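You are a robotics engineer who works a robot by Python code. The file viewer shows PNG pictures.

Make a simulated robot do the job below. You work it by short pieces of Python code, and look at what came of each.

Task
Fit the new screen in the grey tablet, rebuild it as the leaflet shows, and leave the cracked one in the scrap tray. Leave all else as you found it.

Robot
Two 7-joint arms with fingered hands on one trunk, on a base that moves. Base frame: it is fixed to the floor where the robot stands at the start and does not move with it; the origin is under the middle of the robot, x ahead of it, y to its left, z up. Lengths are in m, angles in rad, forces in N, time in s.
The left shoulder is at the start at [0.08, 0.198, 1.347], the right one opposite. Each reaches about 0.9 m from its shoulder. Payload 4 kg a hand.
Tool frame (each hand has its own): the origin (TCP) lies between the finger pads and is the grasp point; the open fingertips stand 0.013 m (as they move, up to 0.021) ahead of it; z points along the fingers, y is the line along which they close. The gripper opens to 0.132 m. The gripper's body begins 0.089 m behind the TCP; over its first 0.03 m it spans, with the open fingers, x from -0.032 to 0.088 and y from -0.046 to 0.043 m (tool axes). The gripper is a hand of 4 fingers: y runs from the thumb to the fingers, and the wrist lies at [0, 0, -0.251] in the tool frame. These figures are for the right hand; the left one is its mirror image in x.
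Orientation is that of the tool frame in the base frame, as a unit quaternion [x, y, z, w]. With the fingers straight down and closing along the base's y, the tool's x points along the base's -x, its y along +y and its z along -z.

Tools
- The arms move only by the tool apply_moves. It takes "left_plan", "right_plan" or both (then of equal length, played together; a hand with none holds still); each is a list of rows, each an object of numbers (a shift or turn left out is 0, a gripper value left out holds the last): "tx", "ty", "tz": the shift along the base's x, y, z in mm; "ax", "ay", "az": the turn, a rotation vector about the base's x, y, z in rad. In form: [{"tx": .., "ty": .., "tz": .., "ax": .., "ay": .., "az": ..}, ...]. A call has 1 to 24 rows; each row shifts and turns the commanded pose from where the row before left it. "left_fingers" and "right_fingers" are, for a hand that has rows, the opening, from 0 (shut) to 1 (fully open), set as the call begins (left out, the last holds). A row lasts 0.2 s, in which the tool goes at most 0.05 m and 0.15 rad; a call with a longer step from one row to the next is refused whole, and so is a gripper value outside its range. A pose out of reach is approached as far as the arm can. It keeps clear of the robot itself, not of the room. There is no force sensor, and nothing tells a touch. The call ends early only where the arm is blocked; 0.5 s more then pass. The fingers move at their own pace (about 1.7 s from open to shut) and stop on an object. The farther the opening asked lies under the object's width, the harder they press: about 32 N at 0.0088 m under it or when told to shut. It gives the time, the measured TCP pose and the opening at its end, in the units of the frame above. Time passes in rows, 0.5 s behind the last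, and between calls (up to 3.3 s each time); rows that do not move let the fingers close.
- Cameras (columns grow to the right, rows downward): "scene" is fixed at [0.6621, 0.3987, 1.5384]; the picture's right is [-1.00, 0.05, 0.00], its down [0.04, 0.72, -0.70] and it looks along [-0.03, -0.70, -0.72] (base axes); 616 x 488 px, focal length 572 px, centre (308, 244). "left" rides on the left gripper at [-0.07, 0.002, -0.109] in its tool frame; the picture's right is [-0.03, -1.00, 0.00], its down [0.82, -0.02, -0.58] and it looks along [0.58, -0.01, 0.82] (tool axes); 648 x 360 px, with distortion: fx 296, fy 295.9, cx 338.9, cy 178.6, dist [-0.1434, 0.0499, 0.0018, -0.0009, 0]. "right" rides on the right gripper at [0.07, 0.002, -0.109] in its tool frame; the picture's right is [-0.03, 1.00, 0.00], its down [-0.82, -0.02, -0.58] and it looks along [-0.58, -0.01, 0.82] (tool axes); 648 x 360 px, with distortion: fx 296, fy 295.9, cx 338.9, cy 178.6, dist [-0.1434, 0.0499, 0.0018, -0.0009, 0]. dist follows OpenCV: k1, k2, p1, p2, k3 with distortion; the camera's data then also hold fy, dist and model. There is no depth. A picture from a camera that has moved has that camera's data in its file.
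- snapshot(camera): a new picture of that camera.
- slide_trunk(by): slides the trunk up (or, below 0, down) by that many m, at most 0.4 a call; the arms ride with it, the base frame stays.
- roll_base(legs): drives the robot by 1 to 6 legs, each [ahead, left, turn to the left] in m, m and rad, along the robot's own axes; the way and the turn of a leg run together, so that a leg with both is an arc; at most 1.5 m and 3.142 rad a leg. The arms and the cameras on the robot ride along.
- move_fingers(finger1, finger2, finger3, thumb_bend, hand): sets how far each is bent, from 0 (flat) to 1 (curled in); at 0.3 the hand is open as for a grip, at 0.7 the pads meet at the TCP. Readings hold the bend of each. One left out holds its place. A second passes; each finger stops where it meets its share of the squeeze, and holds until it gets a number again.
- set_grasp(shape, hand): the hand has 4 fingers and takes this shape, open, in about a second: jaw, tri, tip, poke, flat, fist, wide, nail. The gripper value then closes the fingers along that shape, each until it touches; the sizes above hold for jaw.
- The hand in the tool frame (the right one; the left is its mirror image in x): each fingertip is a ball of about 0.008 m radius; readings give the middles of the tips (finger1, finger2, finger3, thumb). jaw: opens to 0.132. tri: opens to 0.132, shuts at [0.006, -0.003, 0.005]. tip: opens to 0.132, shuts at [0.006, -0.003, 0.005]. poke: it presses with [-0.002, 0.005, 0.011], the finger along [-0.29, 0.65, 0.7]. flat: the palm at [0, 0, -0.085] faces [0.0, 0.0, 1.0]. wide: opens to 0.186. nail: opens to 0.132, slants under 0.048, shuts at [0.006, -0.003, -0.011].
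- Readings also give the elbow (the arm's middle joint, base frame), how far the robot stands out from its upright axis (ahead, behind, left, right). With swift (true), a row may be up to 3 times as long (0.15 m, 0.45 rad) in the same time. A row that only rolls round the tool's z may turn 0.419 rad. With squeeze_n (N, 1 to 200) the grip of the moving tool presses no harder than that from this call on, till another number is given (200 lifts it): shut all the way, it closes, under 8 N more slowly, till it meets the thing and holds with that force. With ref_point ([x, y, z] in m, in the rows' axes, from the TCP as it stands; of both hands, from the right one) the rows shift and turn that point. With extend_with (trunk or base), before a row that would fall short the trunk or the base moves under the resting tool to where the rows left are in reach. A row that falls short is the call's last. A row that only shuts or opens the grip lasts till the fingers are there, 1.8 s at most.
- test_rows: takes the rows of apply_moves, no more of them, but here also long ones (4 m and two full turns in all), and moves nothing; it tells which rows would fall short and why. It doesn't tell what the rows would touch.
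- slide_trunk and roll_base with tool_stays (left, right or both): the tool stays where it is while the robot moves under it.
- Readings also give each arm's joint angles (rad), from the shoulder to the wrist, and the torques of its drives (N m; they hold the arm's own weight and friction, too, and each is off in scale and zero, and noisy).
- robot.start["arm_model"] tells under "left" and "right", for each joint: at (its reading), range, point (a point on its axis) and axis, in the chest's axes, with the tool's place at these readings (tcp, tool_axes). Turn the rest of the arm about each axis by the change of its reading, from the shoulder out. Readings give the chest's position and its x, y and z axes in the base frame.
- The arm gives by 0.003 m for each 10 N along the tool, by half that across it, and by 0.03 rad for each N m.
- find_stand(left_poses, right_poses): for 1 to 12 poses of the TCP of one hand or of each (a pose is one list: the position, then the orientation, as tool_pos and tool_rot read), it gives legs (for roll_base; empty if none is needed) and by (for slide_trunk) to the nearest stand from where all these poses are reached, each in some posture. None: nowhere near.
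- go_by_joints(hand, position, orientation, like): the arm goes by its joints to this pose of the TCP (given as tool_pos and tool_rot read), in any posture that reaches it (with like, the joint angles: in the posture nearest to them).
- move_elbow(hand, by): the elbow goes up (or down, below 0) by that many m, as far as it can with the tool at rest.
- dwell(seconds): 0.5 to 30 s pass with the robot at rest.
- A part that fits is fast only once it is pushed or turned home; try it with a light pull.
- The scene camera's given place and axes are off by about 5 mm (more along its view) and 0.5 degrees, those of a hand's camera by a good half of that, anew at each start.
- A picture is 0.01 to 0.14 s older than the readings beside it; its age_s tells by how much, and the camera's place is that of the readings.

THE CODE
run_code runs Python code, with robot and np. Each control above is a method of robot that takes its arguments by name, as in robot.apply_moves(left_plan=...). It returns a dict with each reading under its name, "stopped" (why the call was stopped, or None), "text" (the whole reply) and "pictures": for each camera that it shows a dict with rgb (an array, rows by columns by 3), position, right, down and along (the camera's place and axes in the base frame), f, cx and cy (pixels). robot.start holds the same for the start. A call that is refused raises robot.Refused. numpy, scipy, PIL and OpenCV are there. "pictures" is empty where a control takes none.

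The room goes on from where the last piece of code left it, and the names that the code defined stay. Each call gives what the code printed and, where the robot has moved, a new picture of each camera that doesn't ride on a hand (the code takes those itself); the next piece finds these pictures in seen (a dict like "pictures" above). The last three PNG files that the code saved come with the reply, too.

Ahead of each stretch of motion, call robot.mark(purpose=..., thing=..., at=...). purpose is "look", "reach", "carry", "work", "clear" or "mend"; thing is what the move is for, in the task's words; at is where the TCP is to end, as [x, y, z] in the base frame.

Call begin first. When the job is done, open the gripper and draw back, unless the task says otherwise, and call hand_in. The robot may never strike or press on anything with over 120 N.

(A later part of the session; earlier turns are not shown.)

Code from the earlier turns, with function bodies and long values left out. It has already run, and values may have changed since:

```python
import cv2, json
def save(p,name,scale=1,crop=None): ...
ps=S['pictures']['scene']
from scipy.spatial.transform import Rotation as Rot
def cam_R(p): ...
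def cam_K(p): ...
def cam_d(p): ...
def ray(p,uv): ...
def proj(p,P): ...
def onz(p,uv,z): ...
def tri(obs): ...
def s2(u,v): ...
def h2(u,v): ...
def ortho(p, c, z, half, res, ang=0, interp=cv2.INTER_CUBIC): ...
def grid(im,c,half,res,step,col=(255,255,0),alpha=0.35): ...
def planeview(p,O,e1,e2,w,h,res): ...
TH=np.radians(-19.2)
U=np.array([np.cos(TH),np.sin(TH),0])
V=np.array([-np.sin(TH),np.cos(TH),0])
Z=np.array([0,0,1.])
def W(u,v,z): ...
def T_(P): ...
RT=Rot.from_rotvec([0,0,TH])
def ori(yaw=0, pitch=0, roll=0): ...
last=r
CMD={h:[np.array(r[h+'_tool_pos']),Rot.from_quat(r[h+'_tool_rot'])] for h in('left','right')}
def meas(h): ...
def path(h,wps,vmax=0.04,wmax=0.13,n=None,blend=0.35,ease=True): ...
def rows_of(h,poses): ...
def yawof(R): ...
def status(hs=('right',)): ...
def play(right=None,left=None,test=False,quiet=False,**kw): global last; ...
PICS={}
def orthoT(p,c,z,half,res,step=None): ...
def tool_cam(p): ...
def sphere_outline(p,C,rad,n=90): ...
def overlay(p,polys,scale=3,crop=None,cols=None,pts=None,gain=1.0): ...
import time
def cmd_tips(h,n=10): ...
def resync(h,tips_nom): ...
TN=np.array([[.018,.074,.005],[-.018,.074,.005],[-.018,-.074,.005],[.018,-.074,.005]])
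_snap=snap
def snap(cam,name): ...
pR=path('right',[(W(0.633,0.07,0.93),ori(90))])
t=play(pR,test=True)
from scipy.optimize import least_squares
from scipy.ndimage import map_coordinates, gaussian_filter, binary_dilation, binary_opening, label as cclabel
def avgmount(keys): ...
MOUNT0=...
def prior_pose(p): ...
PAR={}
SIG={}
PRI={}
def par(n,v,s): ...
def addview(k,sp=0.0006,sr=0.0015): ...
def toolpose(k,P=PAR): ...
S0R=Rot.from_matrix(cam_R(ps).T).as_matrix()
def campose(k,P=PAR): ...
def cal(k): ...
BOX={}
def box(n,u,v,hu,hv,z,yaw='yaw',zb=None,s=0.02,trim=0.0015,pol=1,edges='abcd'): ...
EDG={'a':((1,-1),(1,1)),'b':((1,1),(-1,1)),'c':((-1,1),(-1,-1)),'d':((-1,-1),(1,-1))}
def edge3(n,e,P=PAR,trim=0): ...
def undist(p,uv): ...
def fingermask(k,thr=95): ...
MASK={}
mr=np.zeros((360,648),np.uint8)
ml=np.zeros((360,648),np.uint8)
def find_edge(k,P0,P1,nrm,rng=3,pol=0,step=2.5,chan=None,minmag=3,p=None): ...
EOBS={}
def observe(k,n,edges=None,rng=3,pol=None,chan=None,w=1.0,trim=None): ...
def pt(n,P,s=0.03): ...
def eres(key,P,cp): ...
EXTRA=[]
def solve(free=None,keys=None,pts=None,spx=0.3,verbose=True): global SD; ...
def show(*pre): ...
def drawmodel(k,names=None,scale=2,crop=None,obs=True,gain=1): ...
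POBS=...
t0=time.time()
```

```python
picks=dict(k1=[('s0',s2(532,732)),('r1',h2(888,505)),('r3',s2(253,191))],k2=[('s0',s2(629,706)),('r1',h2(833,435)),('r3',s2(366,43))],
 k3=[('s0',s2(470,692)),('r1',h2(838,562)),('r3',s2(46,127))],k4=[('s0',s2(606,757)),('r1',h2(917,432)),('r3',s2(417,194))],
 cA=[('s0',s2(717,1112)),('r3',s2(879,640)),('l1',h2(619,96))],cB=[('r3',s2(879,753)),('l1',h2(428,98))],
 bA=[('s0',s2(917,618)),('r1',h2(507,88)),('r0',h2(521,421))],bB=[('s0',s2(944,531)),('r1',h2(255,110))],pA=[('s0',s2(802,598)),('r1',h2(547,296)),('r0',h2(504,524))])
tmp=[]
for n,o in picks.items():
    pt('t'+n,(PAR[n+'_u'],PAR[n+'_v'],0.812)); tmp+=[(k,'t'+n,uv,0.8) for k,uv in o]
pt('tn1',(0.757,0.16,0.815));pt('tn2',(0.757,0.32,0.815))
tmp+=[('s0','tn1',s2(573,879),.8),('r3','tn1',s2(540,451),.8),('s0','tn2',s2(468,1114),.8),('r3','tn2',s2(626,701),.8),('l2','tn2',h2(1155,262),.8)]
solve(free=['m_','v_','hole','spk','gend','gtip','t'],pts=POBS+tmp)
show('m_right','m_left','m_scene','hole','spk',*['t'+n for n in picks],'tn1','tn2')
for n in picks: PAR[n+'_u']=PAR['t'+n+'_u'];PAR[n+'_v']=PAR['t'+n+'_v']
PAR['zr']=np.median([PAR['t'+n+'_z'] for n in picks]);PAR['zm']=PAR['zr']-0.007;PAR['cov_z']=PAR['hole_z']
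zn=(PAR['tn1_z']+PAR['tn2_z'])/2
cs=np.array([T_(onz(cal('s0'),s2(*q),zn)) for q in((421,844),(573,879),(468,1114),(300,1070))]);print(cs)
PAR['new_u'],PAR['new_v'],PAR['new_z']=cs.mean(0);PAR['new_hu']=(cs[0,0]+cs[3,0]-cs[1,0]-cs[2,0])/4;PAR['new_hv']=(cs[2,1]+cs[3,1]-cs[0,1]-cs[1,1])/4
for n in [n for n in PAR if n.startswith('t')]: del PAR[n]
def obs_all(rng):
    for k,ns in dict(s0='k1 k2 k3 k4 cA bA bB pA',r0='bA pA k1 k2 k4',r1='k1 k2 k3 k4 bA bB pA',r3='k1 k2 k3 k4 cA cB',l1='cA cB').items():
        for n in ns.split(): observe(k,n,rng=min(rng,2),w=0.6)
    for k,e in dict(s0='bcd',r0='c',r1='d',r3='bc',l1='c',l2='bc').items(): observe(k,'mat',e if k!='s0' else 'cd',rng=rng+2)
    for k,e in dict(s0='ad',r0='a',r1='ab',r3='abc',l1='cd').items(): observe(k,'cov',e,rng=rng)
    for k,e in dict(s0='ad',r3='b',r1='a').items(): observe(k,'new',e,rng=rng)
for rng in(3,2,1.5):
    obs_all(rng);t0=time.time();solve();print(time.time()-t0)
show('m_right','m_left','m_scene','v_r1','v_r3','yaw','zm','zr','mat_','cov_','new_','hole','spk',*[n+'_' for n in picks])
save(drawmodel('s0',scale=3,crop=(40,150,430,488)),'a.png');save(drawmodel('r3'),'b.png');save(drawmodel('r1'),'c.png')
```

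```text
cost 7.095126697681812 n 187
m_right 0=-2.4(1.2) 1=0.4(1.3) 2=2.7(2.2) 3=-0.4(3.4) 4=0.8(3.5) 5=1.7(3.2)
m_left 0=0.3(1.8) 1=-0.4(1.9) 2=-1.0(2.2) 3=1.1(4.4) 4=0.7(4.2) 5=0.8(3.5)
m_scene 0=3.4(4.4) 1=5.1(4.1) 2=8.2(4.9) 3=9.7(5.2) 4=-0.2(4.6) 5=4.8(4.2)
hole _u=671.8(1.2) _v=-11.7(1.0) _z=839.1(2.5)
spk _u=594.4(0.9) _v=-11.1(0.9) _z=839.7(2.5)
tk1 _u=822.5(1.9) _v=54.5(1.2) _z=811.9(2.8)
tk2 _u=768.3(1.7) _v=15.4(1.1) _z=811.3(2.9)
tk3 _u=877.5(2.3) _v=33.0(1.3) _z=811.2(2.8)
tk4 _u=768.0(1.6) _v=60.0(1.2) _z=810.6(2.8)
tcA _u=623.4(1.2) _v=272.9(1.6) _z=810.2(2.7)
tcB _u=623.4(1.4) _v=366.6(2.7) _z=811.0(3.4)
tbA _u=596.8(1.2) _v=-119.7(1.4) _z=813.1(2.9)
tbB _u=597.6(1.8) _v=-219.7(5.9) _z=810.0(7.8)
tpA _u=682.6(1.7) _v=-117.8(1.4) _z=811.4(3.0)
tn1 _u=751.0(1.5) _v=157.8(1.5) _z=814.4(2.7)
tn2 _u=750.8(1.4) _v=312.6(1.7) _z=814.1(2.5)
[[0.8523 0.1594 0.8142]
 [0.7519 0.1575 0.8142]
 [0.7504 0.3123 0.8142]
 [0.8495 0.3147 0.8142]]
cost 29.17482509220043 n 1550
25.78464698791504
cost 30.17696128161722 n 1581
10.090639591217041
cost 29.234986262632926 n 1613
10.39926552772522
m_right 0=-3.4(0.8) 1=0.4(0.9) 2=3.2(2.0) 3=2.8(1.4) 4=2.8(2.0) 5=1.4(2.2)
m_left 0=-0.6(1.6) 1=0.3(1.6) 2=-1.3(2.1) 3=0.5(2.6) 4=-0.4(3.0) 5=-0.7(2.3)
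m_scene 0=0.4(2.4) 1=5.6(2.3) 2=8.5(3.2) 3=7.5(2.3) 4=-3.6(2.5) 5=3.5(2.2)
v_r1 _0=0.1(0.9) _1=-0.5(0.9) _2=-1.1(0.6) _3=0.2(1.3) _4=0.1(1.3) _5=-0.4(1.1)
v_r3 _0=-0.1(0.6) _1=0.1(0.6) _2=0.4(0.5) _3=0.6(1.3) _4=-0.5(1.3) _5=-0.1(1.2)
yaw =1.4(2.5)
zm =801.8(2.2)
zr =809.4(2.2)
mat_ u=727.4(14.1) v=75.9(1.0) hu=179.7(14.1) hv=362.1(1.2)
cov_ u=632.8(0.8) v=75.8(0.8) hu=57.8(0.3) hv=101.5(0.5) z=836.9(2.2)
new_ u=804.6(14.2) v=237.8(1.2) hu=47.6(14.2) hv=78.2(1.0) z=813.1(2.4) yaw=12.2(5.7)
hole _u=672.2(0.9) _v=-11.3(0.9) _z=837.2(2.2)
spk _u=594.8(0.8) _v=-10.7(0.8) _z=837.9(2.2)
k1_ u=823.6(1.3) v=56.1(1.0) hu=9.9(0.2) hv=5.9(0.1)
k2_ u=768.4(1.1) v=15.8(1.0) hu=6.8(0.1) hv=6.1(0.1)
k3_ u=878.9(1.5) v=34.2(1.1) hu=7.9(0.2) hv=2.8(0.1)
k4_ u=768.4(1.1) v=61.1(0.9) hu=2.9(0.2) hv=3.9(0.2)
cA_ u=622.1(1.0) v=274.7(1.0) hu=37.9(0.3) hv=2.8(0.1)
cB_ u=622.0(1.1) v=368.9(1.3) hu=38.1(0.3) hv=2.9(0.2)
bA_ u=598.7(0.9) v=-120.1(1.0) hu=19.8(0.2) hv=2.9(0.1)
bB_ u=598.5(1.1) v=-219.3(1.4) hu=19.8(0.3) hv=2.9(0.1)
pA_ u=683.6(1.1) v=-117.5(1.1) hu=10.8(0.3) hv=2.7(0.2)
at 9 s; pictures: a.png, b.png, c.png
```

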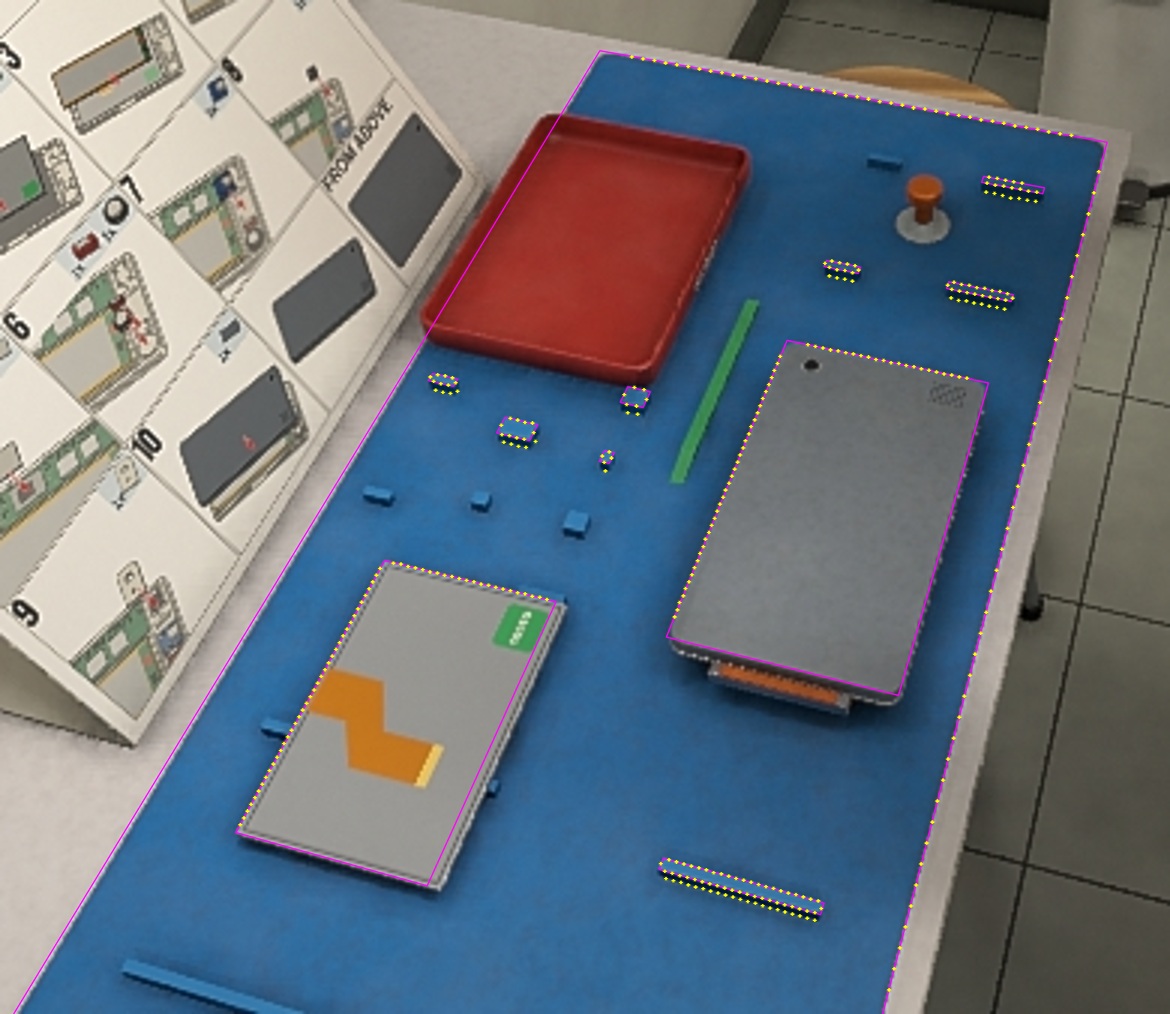

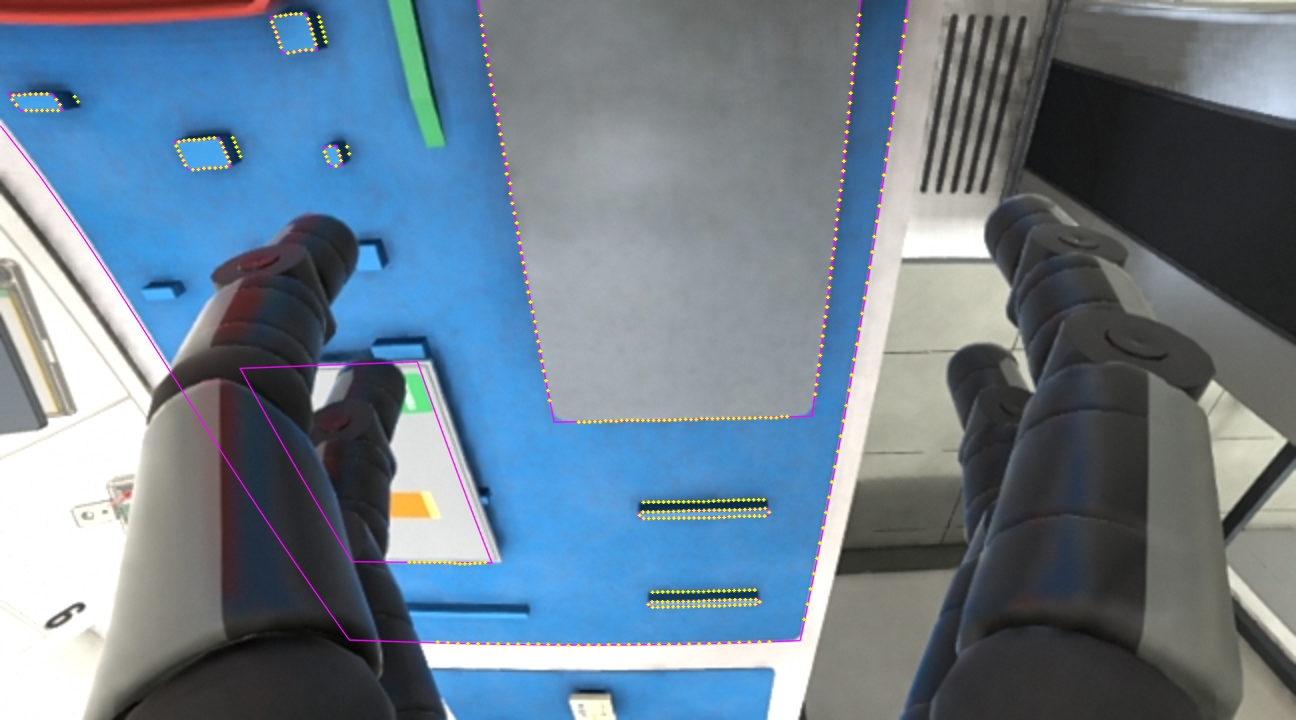

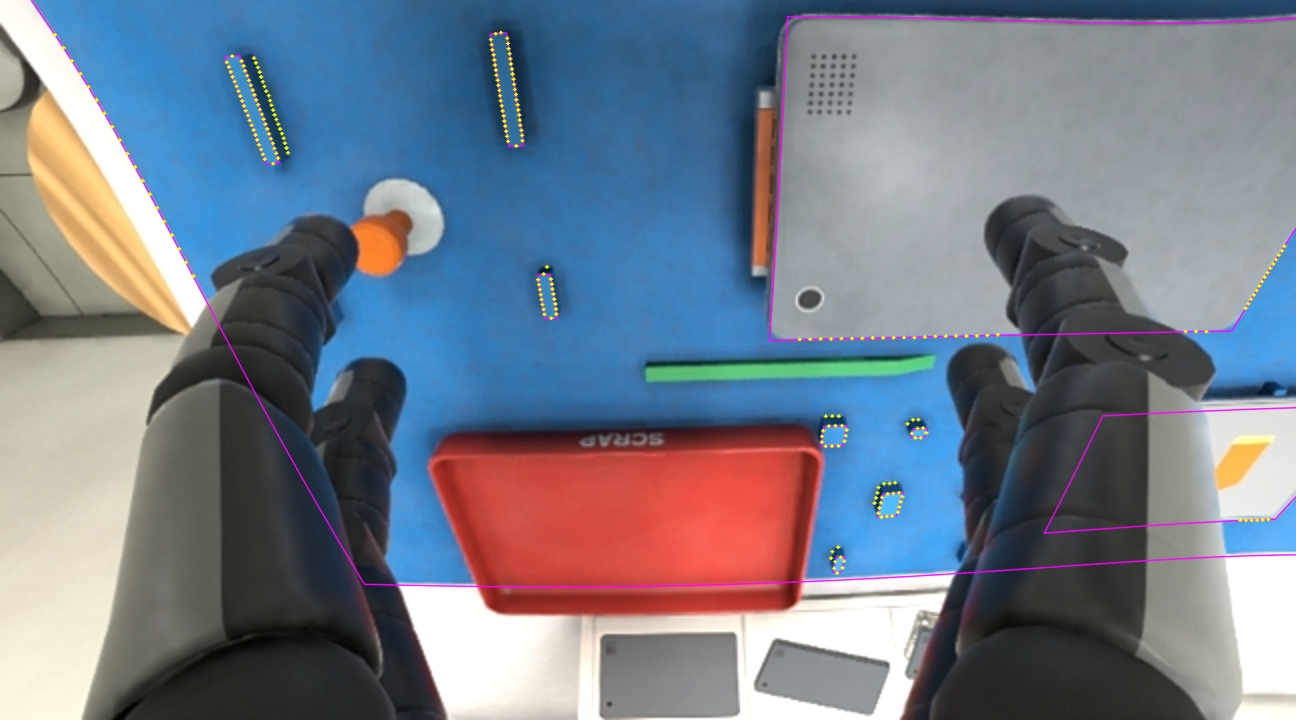

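```python
PAR['mat_u']=0.7235;PAR['mat_hu']=0.176
PAR['new_u']=0.8015;PAR['new_hu']=0.0505
box('k5',0.880,0.117,0.008,0.003,'zr',zb='zm',trim=0.001);BOX['k5']['chan']=[0,0.5,0.5]
for rng in(3,1.5):
    for k in('s0','r3','r2'): observe(k,'k5',rng=rng,w=0.6)
    observe('r2','k3',rng=rng,w=0.6)
    observe('r2','mat','ab',rng=rng+2);observe('r3','mat','abc',rng=rng+1);observe('r1','mat','ad',rng=rng+1);observe('s0','mat','acd',rng=rng+1)
    observe('r3','new','bcd',rng=rng);observe('s0','new','acd',rng=rng)
    solve()
show('m_right','m_scene','v_r2','v_r3','yaw','zm','zr','mat_','cov_','new_')
save(drawmodel('r2'),'a.png')
def tipview(k,rad=0.008,tips=None):
    p=cal(k);tp,tR=toolpose(k);return [sphere_outline(p,tp+tR@t,rad) for t in (p['tips'] if tips is None else tips)]
p=PICS['r2'];polys=tipview('r2',tips=TN)
a=overlay(p,polys,6,(100,90,220,230),gain=1.8);b=overlay(p,polys,6,(460,85,580,225),gain=1.8)
save(np.hstack([a,b]),'b.png')
tp,tR=toolpose('r3');p=cal('s3')
save(overlay(p,[sphere_outline(p,tp+tR@t,0.008) for t in TN],10,(250,235,390,315),gain=1.5),'c.png')
```

```text
cost 37.93899073588474 n 1819
cost 35.037313713992646 n 1833
m_right 0=-3.3(0.7) 1=0.6(0.7) 2=3.6(1.6) 3=2.4(1.3) 4=2.4(1.6) 5=2.1(1.7)
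m_scene 0=0.5(2.2) 1=5.1(1.9) 2=7.8(2.2) 3=7.5(1.7) 4=-3.1(2.2) 5=3.9(1.8)
v_r2 _0=0.1(0.6) _1=0.0(0.6) _2=-0.1(0.6) _3=0.4(1.4) _4=-0.2(1.4) _5=-0.3(1.2)
v_r3 _0=-0.1(0.6) _1=0.1(0.6) _2=0.4(0.5) _3=0.5(1.2) _4=-0.5(1.2) _5=0.1(1.1)
yaw =0.9(2.0)
zm =801.7(2.0)
zr =809.3(2.0)
mat_ u=726.1(0.8) v=75.8(0.8) hu=178.6(0.5) hv=361.9(1.0)
cov_ u=632.6(0.7) v=75.7(0.7) hu=57.7(0.2) hv=101.4(0.5) z=836.7(1.9)
new_ u=801.0(1.1) v=237.4(0.9) hu=51.0(0.2) hv=78.3(0.4) z=812.8(2.0) yaw=12.0(3.4)
at 9 s; pictures: a.png, b.png, c.png
```

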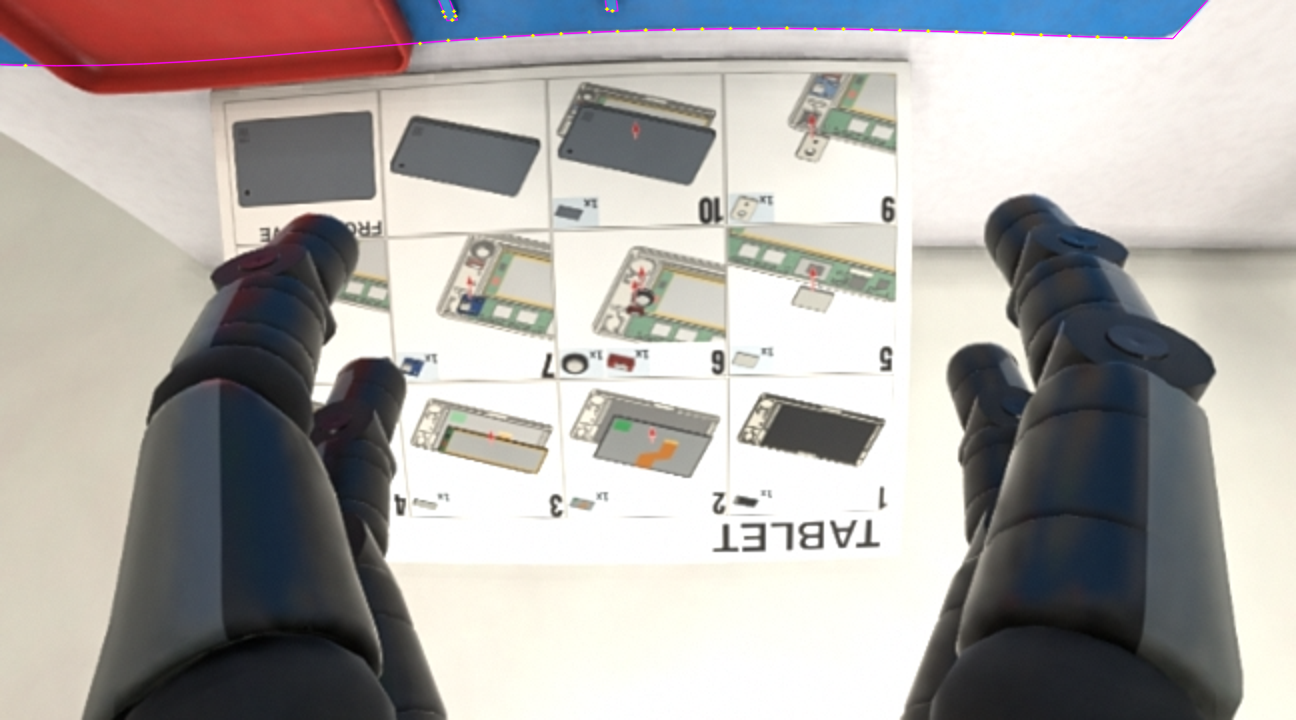

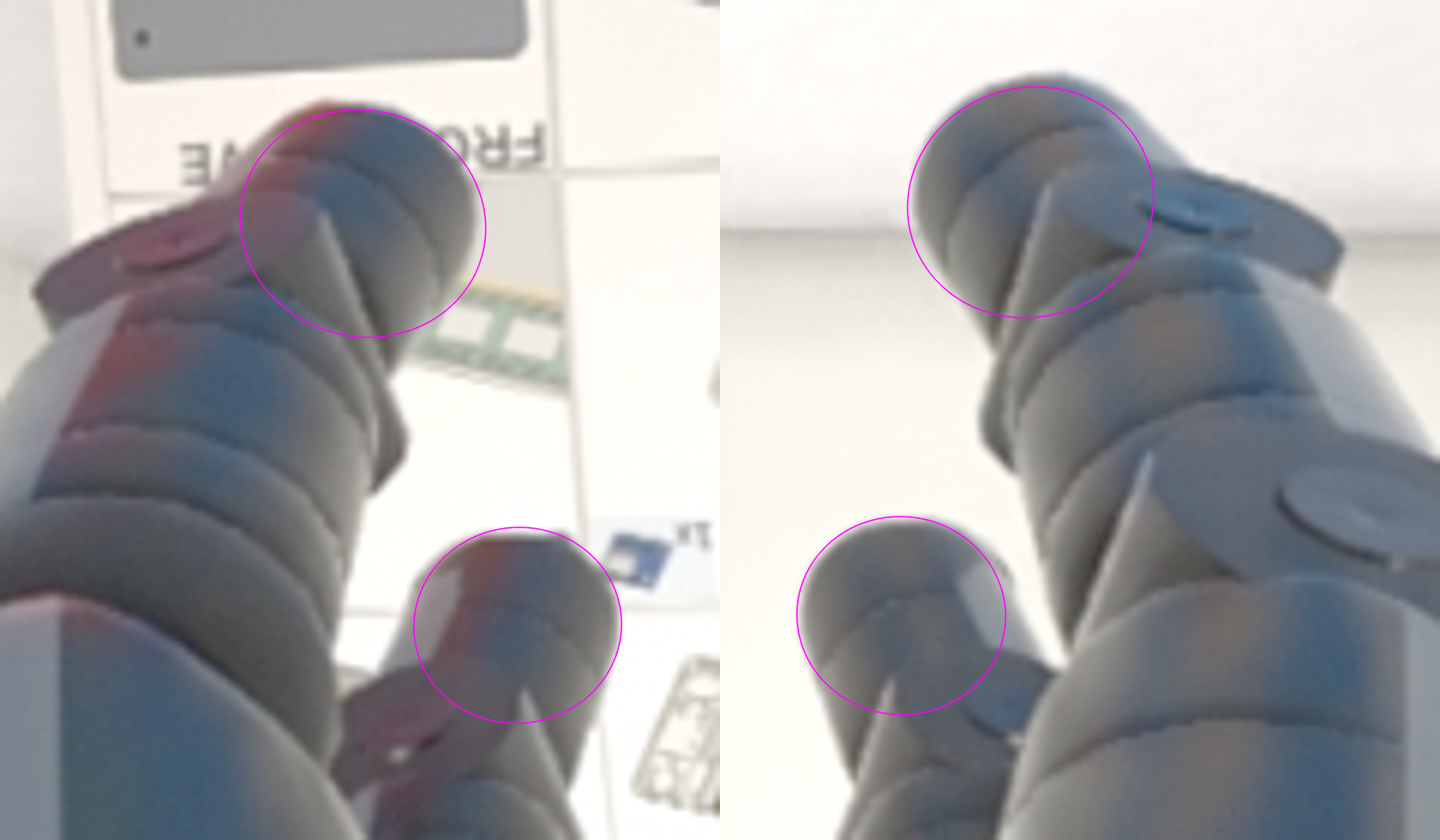

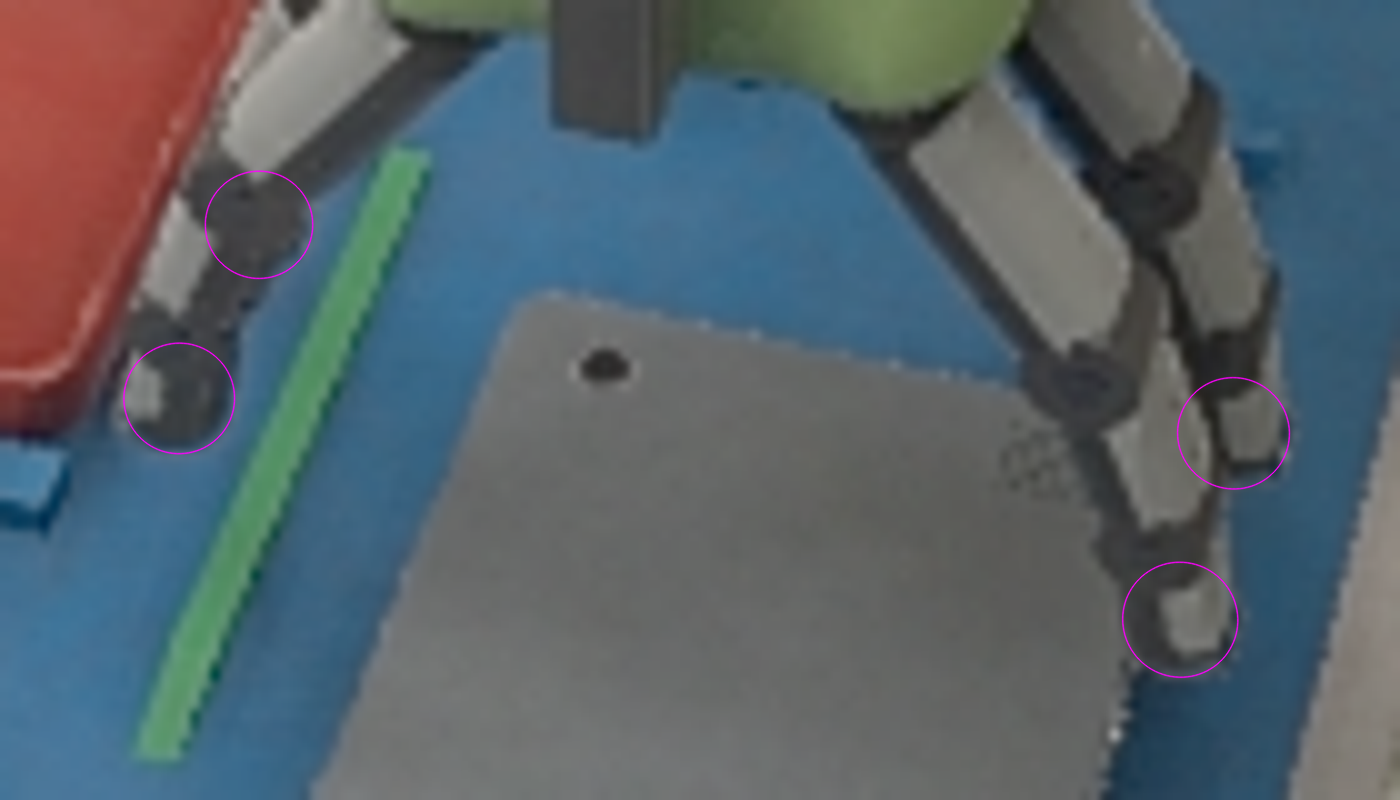

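```python
def sideview(k,axis,val,rng,zr,res=0.0001,step=0.005,gain=1):
    p=cal(k)
    if axis=='u': O=W(val,rng[1],zr[0]);e1=-V
    else: O=W(rng[0],val,zr[0]);e1=U
    im=planeview(p,O,e1,Z,rng[1]-rng[0],zr[1]-zr[0],res)
    if gain!=1: im=(255*(im/255.)**(1/gain)).astype(np.uint8)
    for z in np.arange(np.ceil(zr[0]/step),np.floor(zr[1]/step)+1)*step:
        i=int((zr[1]-z)/res)
        for x in range(0,im.shape[1],200): cv2.line(im,(x,i),(x+25,i),(255,255,0),1)
        cv2.putText(im,'%.3f'%z,(28,i+4),0,0.4,(255,255,0),1,cv2.LINE_AA)
    for s in np.arange(np.ceil(rng[0]/0.01),np.floor(rng[1]/0.01)+1)*0.01:
        j=int(((rng[1]-s) if axis=='u' else (s-rng[0]))/res); cv2.line(im,(j,0),(j,12),(255,255,0),1);cv2.putText(im,'%.2f'%s,(j+2,22),0,0.4,(255,255,0),1,cv2.LINE_AA)
    return im
a=sideview('r0','u',0.5749,(-0.04,0.10),(0.805,0.845))
b=sideview('s0','v',0.1771,(0.56,0.70),(0.80,0.845))
c=sideview('l2','v',0.1771,(0.56,0.70),(0.80,0.845))
w=min(a.shape[1],b.shape[1]);save(np.vstack([a[:,:w],b[:,:w],c[:,:w]]),'a.png')
```

```text
at 9 s; pictures: a.png
```

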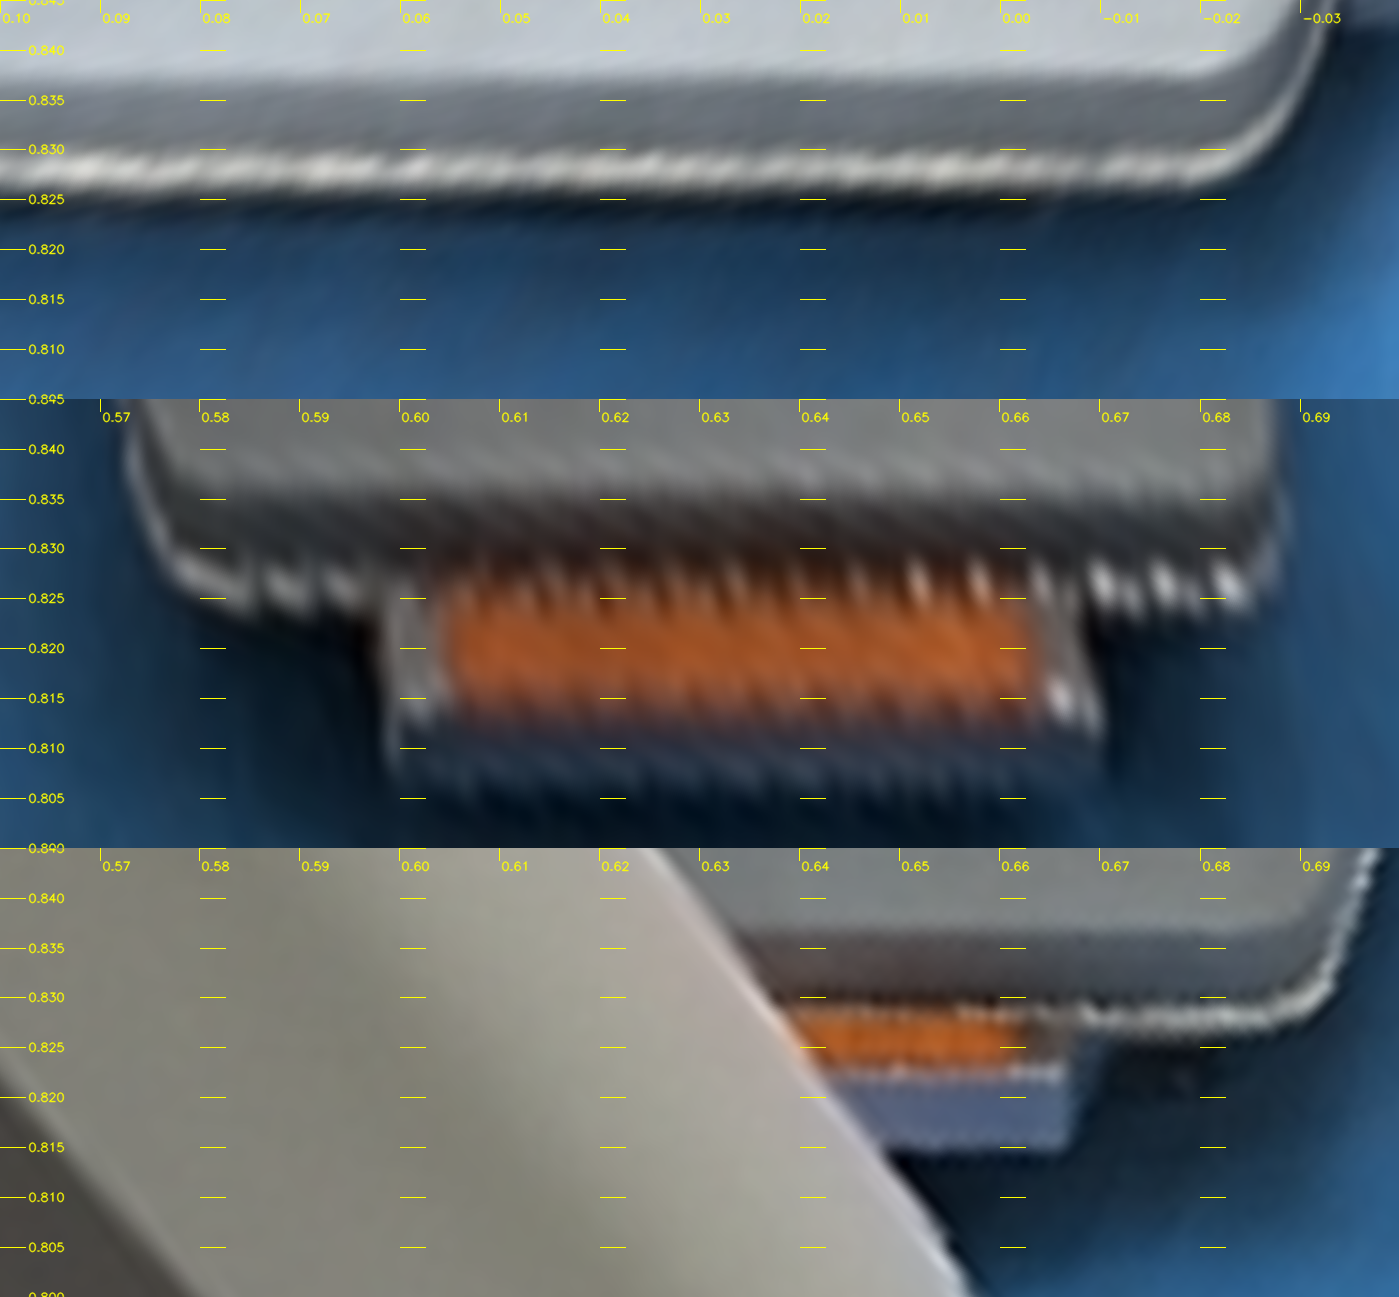

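```python
G_COV=np.array([0.6326,0.0757]);YAW0=90.05
robot.mark(purpose='reach',thing='back cover of the grey tablet',at=W(*G_COV,0.842).tolist())
play(path('right',[(W(*G_COV,0.87),ori(YAW0)),(W(*G_COV,0.844),ori(YAW0))],vmax=0.022),right_fingers=0.94)
print(last['right_fingertips'])
a,w=cmd_tips('right');print(CMD['right'][1].inv().apply(a-CMD['right'][0])*1000, T_(a))
p=snap('right','r4');addview('r4');save(drawmodel('r4',['cov','cA','cB','mat']),'a.png')
PICS['s4']=dict(snap('scene','s4'));save(PICS['s4'],'b.png',7,(230,250,400,410))
```

```text
right uvz [0.6334 0.0733 0.8448] err mm [ 0.8308 -2.409   0.8   ] yaw 89.82 lean [-0.09  0.07] rot err [ 0.07  0.09 -0.23] w 0.1224 bend [0.32, 0.32, 0.32, 0.34]
   q [-0.311, -0.447, 0.909, 1.33, 2.335, 2.248, -0.496] tau [0.28, 8.88, 15.06, 5.1, 0.09, -0.09, 0.04] elbow [ 0.3406 -0.0195  1.0626]
   t 10.9 stopped None
[[0.0182, 0.0699, 0.0061], [-0.0179, 0.0695, 0.0059], [-0.0179, -0.0697, 0.0061], [0.0182, -0.0694, 0.0053]]
[[ 18.7011  70.4727   6.1   ]
 [-17.2883  70.4791   6.1   ]
 [-17.2666 -69.6842   6.1   ]
 [ 18.7556 -69.5962   5.1   ]] [[0.5621 0.0569 0.8379]
 [0.5621 0.0929 0.8379]
 [0.7023 0.093  0.8379]
 [0.7022 0.057  0.8389]]
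at 11 s; pictures: scene, a.png, b.png
```

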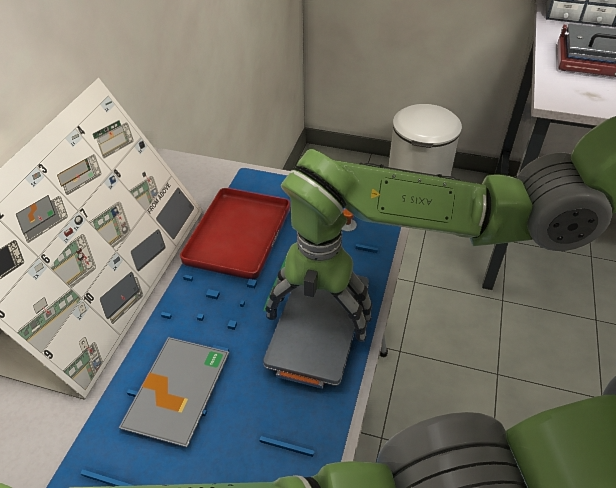

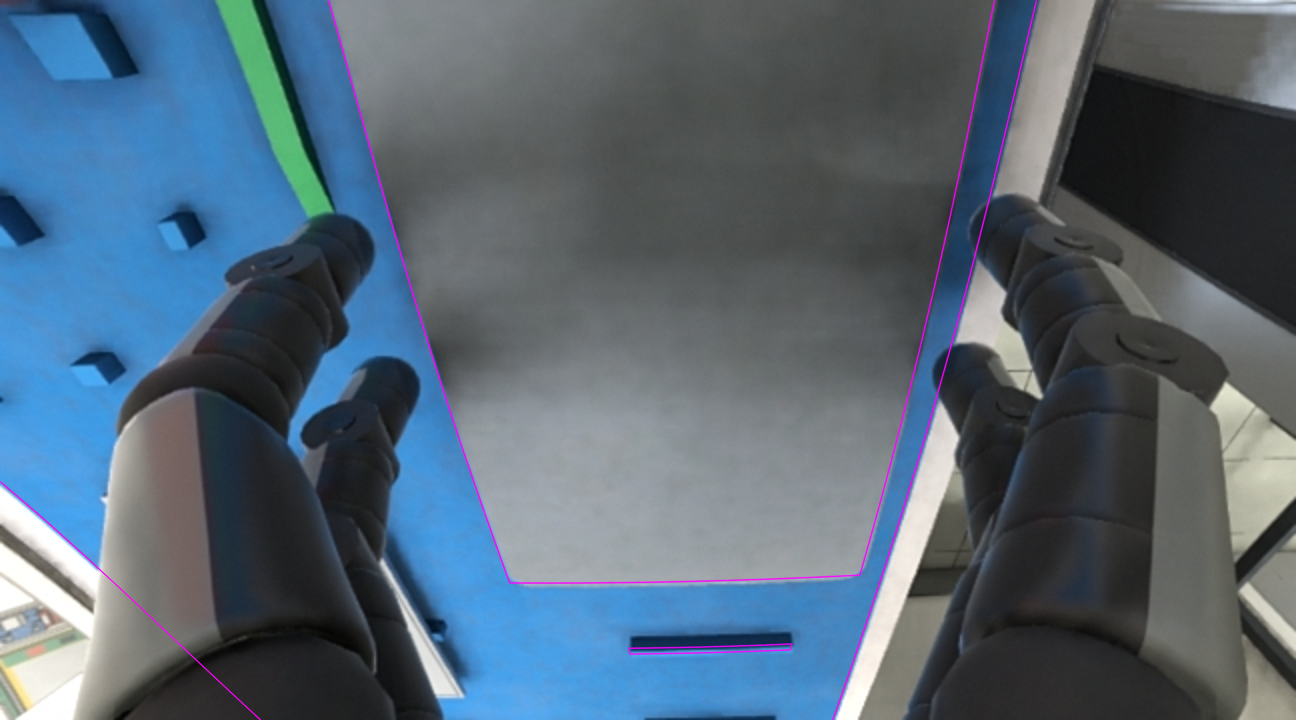

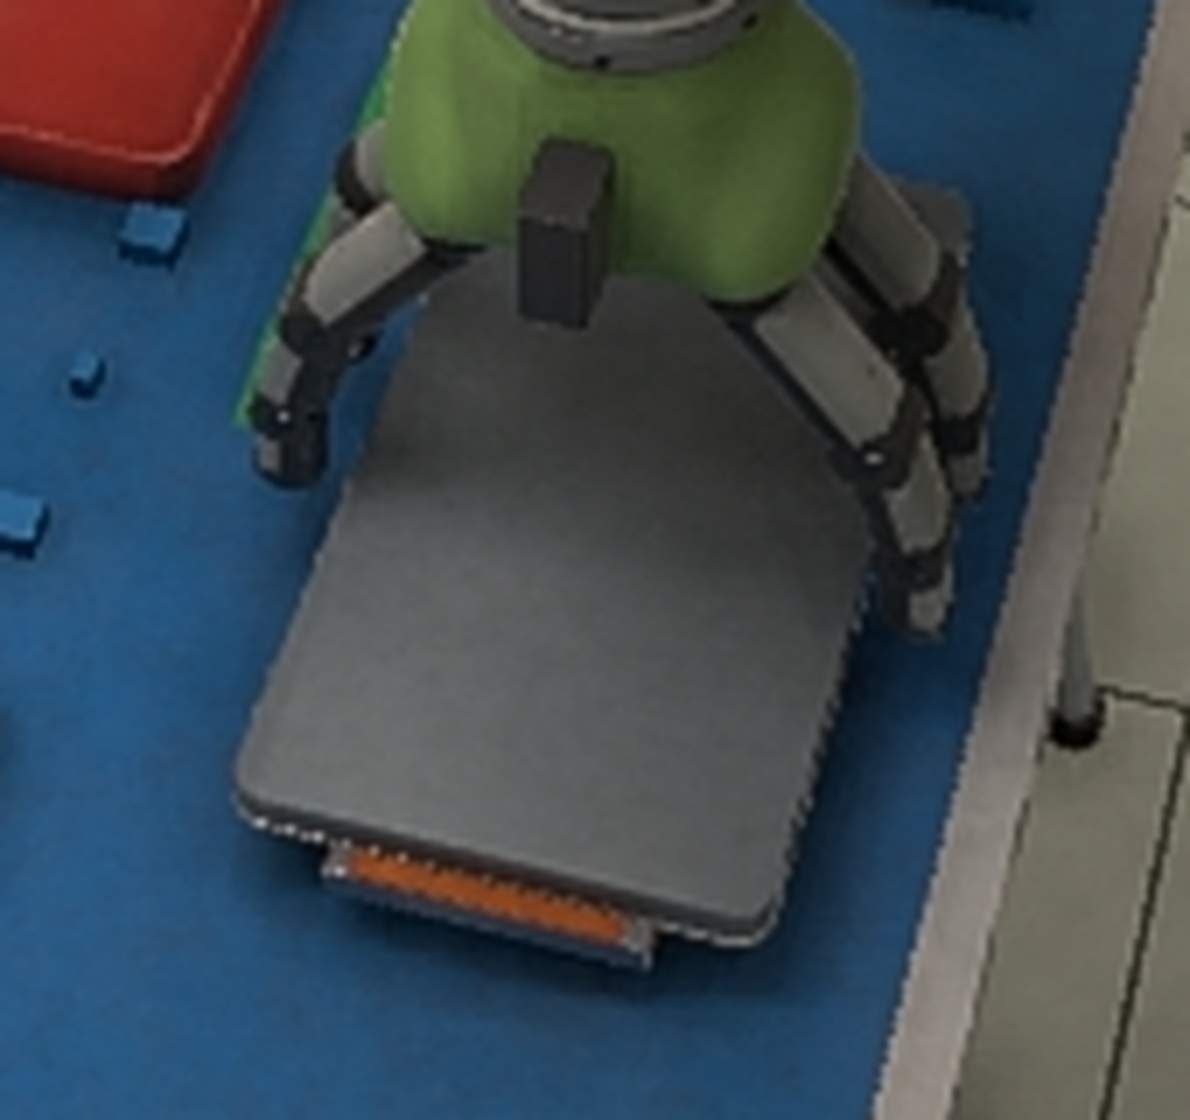

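```python
MASK['r4']=cv2.dilate(mr,np.ones((5,21),np.uint8))
for rng in(3,1.5):
    observe('r4','cov','abc',rng=rng)
    for n in('cA','k2','k4'): observe('r4',n,rng=rng,w=0.6)
    observe('r4','mat','c',rng=rng)
    solve()
show('m_right','v_r3','v_r4','yaw','zm','zr','cov_','cA_','cB_')
for k in('r3','r4'):
    tp,tR=toolpose(k);print(k,T_(tp),yawof(Rot.from_matrix(tR)),T_(PICS[k]['cp']),T_(PICS[k]['tp']),T_(PICS[k]['pp']))
save(drawmodel('r4',['cov','cA','k2','k4','mat']),'a.png')
```

```text
cost 50.618904616175804 n 2145
cost 46.00684567692652 n 2140
m_right 0=-3.2(0.6) 1=0.6(0.6) 2=3.7(1.6) 3=2.6(1.1) 4=2.9(1.5) 5=2.2(1.6)
v_r3 _0=-0.2(0.4) _1=0.4(0.4) _2=0.8(0.4) _3=0.7(1.1) _4=-0.9(1.1) _5=0.6(0.9)
v_r4 _0=0.1(0.4) _1=-0.4(0.4) _2=-0.5(0.4) _3=-0.6(1.0) _4=1.3(1.2) _5=-1.4(1.0)
yaw =1.5(2.0)
zm =802.2(1.9)
zr =809.7(1.9)
cov_ u=632.3(0.6) v=75.8(0.6) hu=57.7(0.2) hv=101.4(0.4) z=837.0(1.9)
cA_ u=621.6(0.8) v=274.4(0.8) hu=37.9(0.2) hv=2.8(0.1)
cB_ u=621.6(1.0) v=368.5(1.0) hu=38.1(0.3) hv=2.9(0.2)
r3 [0.6329 0.0703 0.9309] 89.90683901277507 [0.633 0.07  0.93 ] [0.6333 0.0701 0.9306] [0.6332 0.0699 0.9301]
r4 [0.6331 0.075  0.8435] 89.7620408908498 [0.6326 0.0757 0.844 ] [0.6334 0.0733 0.8448] [0.6329 0.0753 0.844 ]
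at 11 s; pictures: a.png
```

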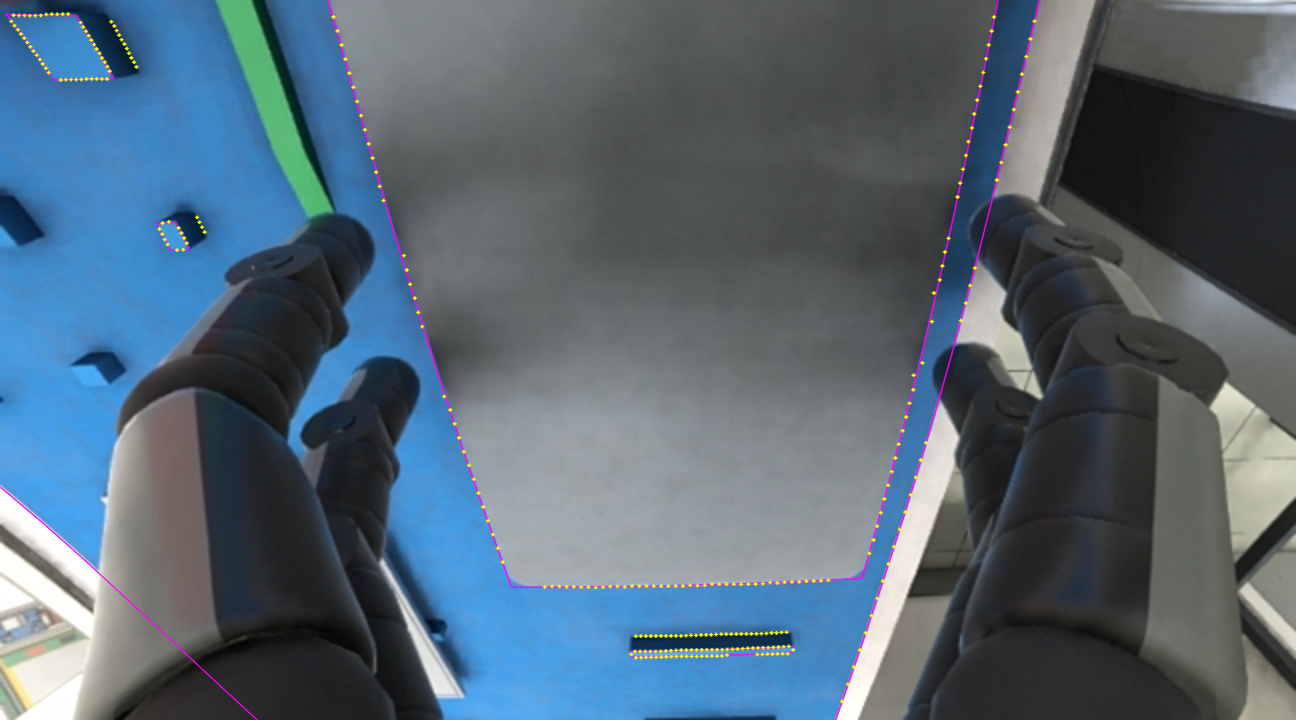

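```python
def hold(h,n=1): return [(CMD[h][0].copy(),CMD[h][1])]*n
COV_G=(W(0.6320,0.0762,0.841),ori(90.3))
robot.mark(purpose='reach',thing='back cover of the grey tablet',at=COV_G[0].tolist())
play(path('right',[COV_G],n=1),quiet=True)
play(hold('right'),right_fingers=0,squeeze_n=30)
print(last['right_fingertips'])
a,w=cmd_tips('right');print(CMD['right'][1].inv().apply(a-CMD['right'][0])*1000, T_(a))
p=snap('right','r5');addview('r5');save(drawmodel('r5',['cov','cA','cB','mat']),'a.png')
snap('scene','s5');save(PICS['s5'],'b.png',7,(230,250,400,410))
```

```text
right uvz [0.6313 0.0753 0.84  ] err mm [-0.7464 -0.9141 -1.    ] yaw 90.24 lean [-0.23 -0.12] rot err [-0.12  0.23 -0.06] w 0.1115 bend [0.37, 0.37, 0.36, 0.36]
   q [-0.314, -0.445, 0.899, 1.33, 2.342, 2.236, -0.492] tau [0.46, 11.24, 16.22, 5.45, -0.01, -0.13, -0.05] elbow [ 0.3388 -0.0191  1.0643]
   t 12.5 stopped None
[[0.018, 0.0626, 0.0048], [-0.0184, 0.0615, 0.0048], [-0.0182, -0.0642, 0.0047], [0.0183, -0.0635, 0.0064]]
[[ 18.708   62.3048   5.1   ]
 [-17.1839  62.438    5.1   ]
 [-17.2892 -63.5188   5.1   ]
 [ 18.6428 -62.6088   6.1   ]] [[0.5698 0.0572 0.8359]
 [0.5695 0.0931 0.8359]
 [0.6954 0.0938 0.8359]
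 [0.6947 0.0579 0.8349]]
at 13 s; pictures: scene, a.png, b.png
```

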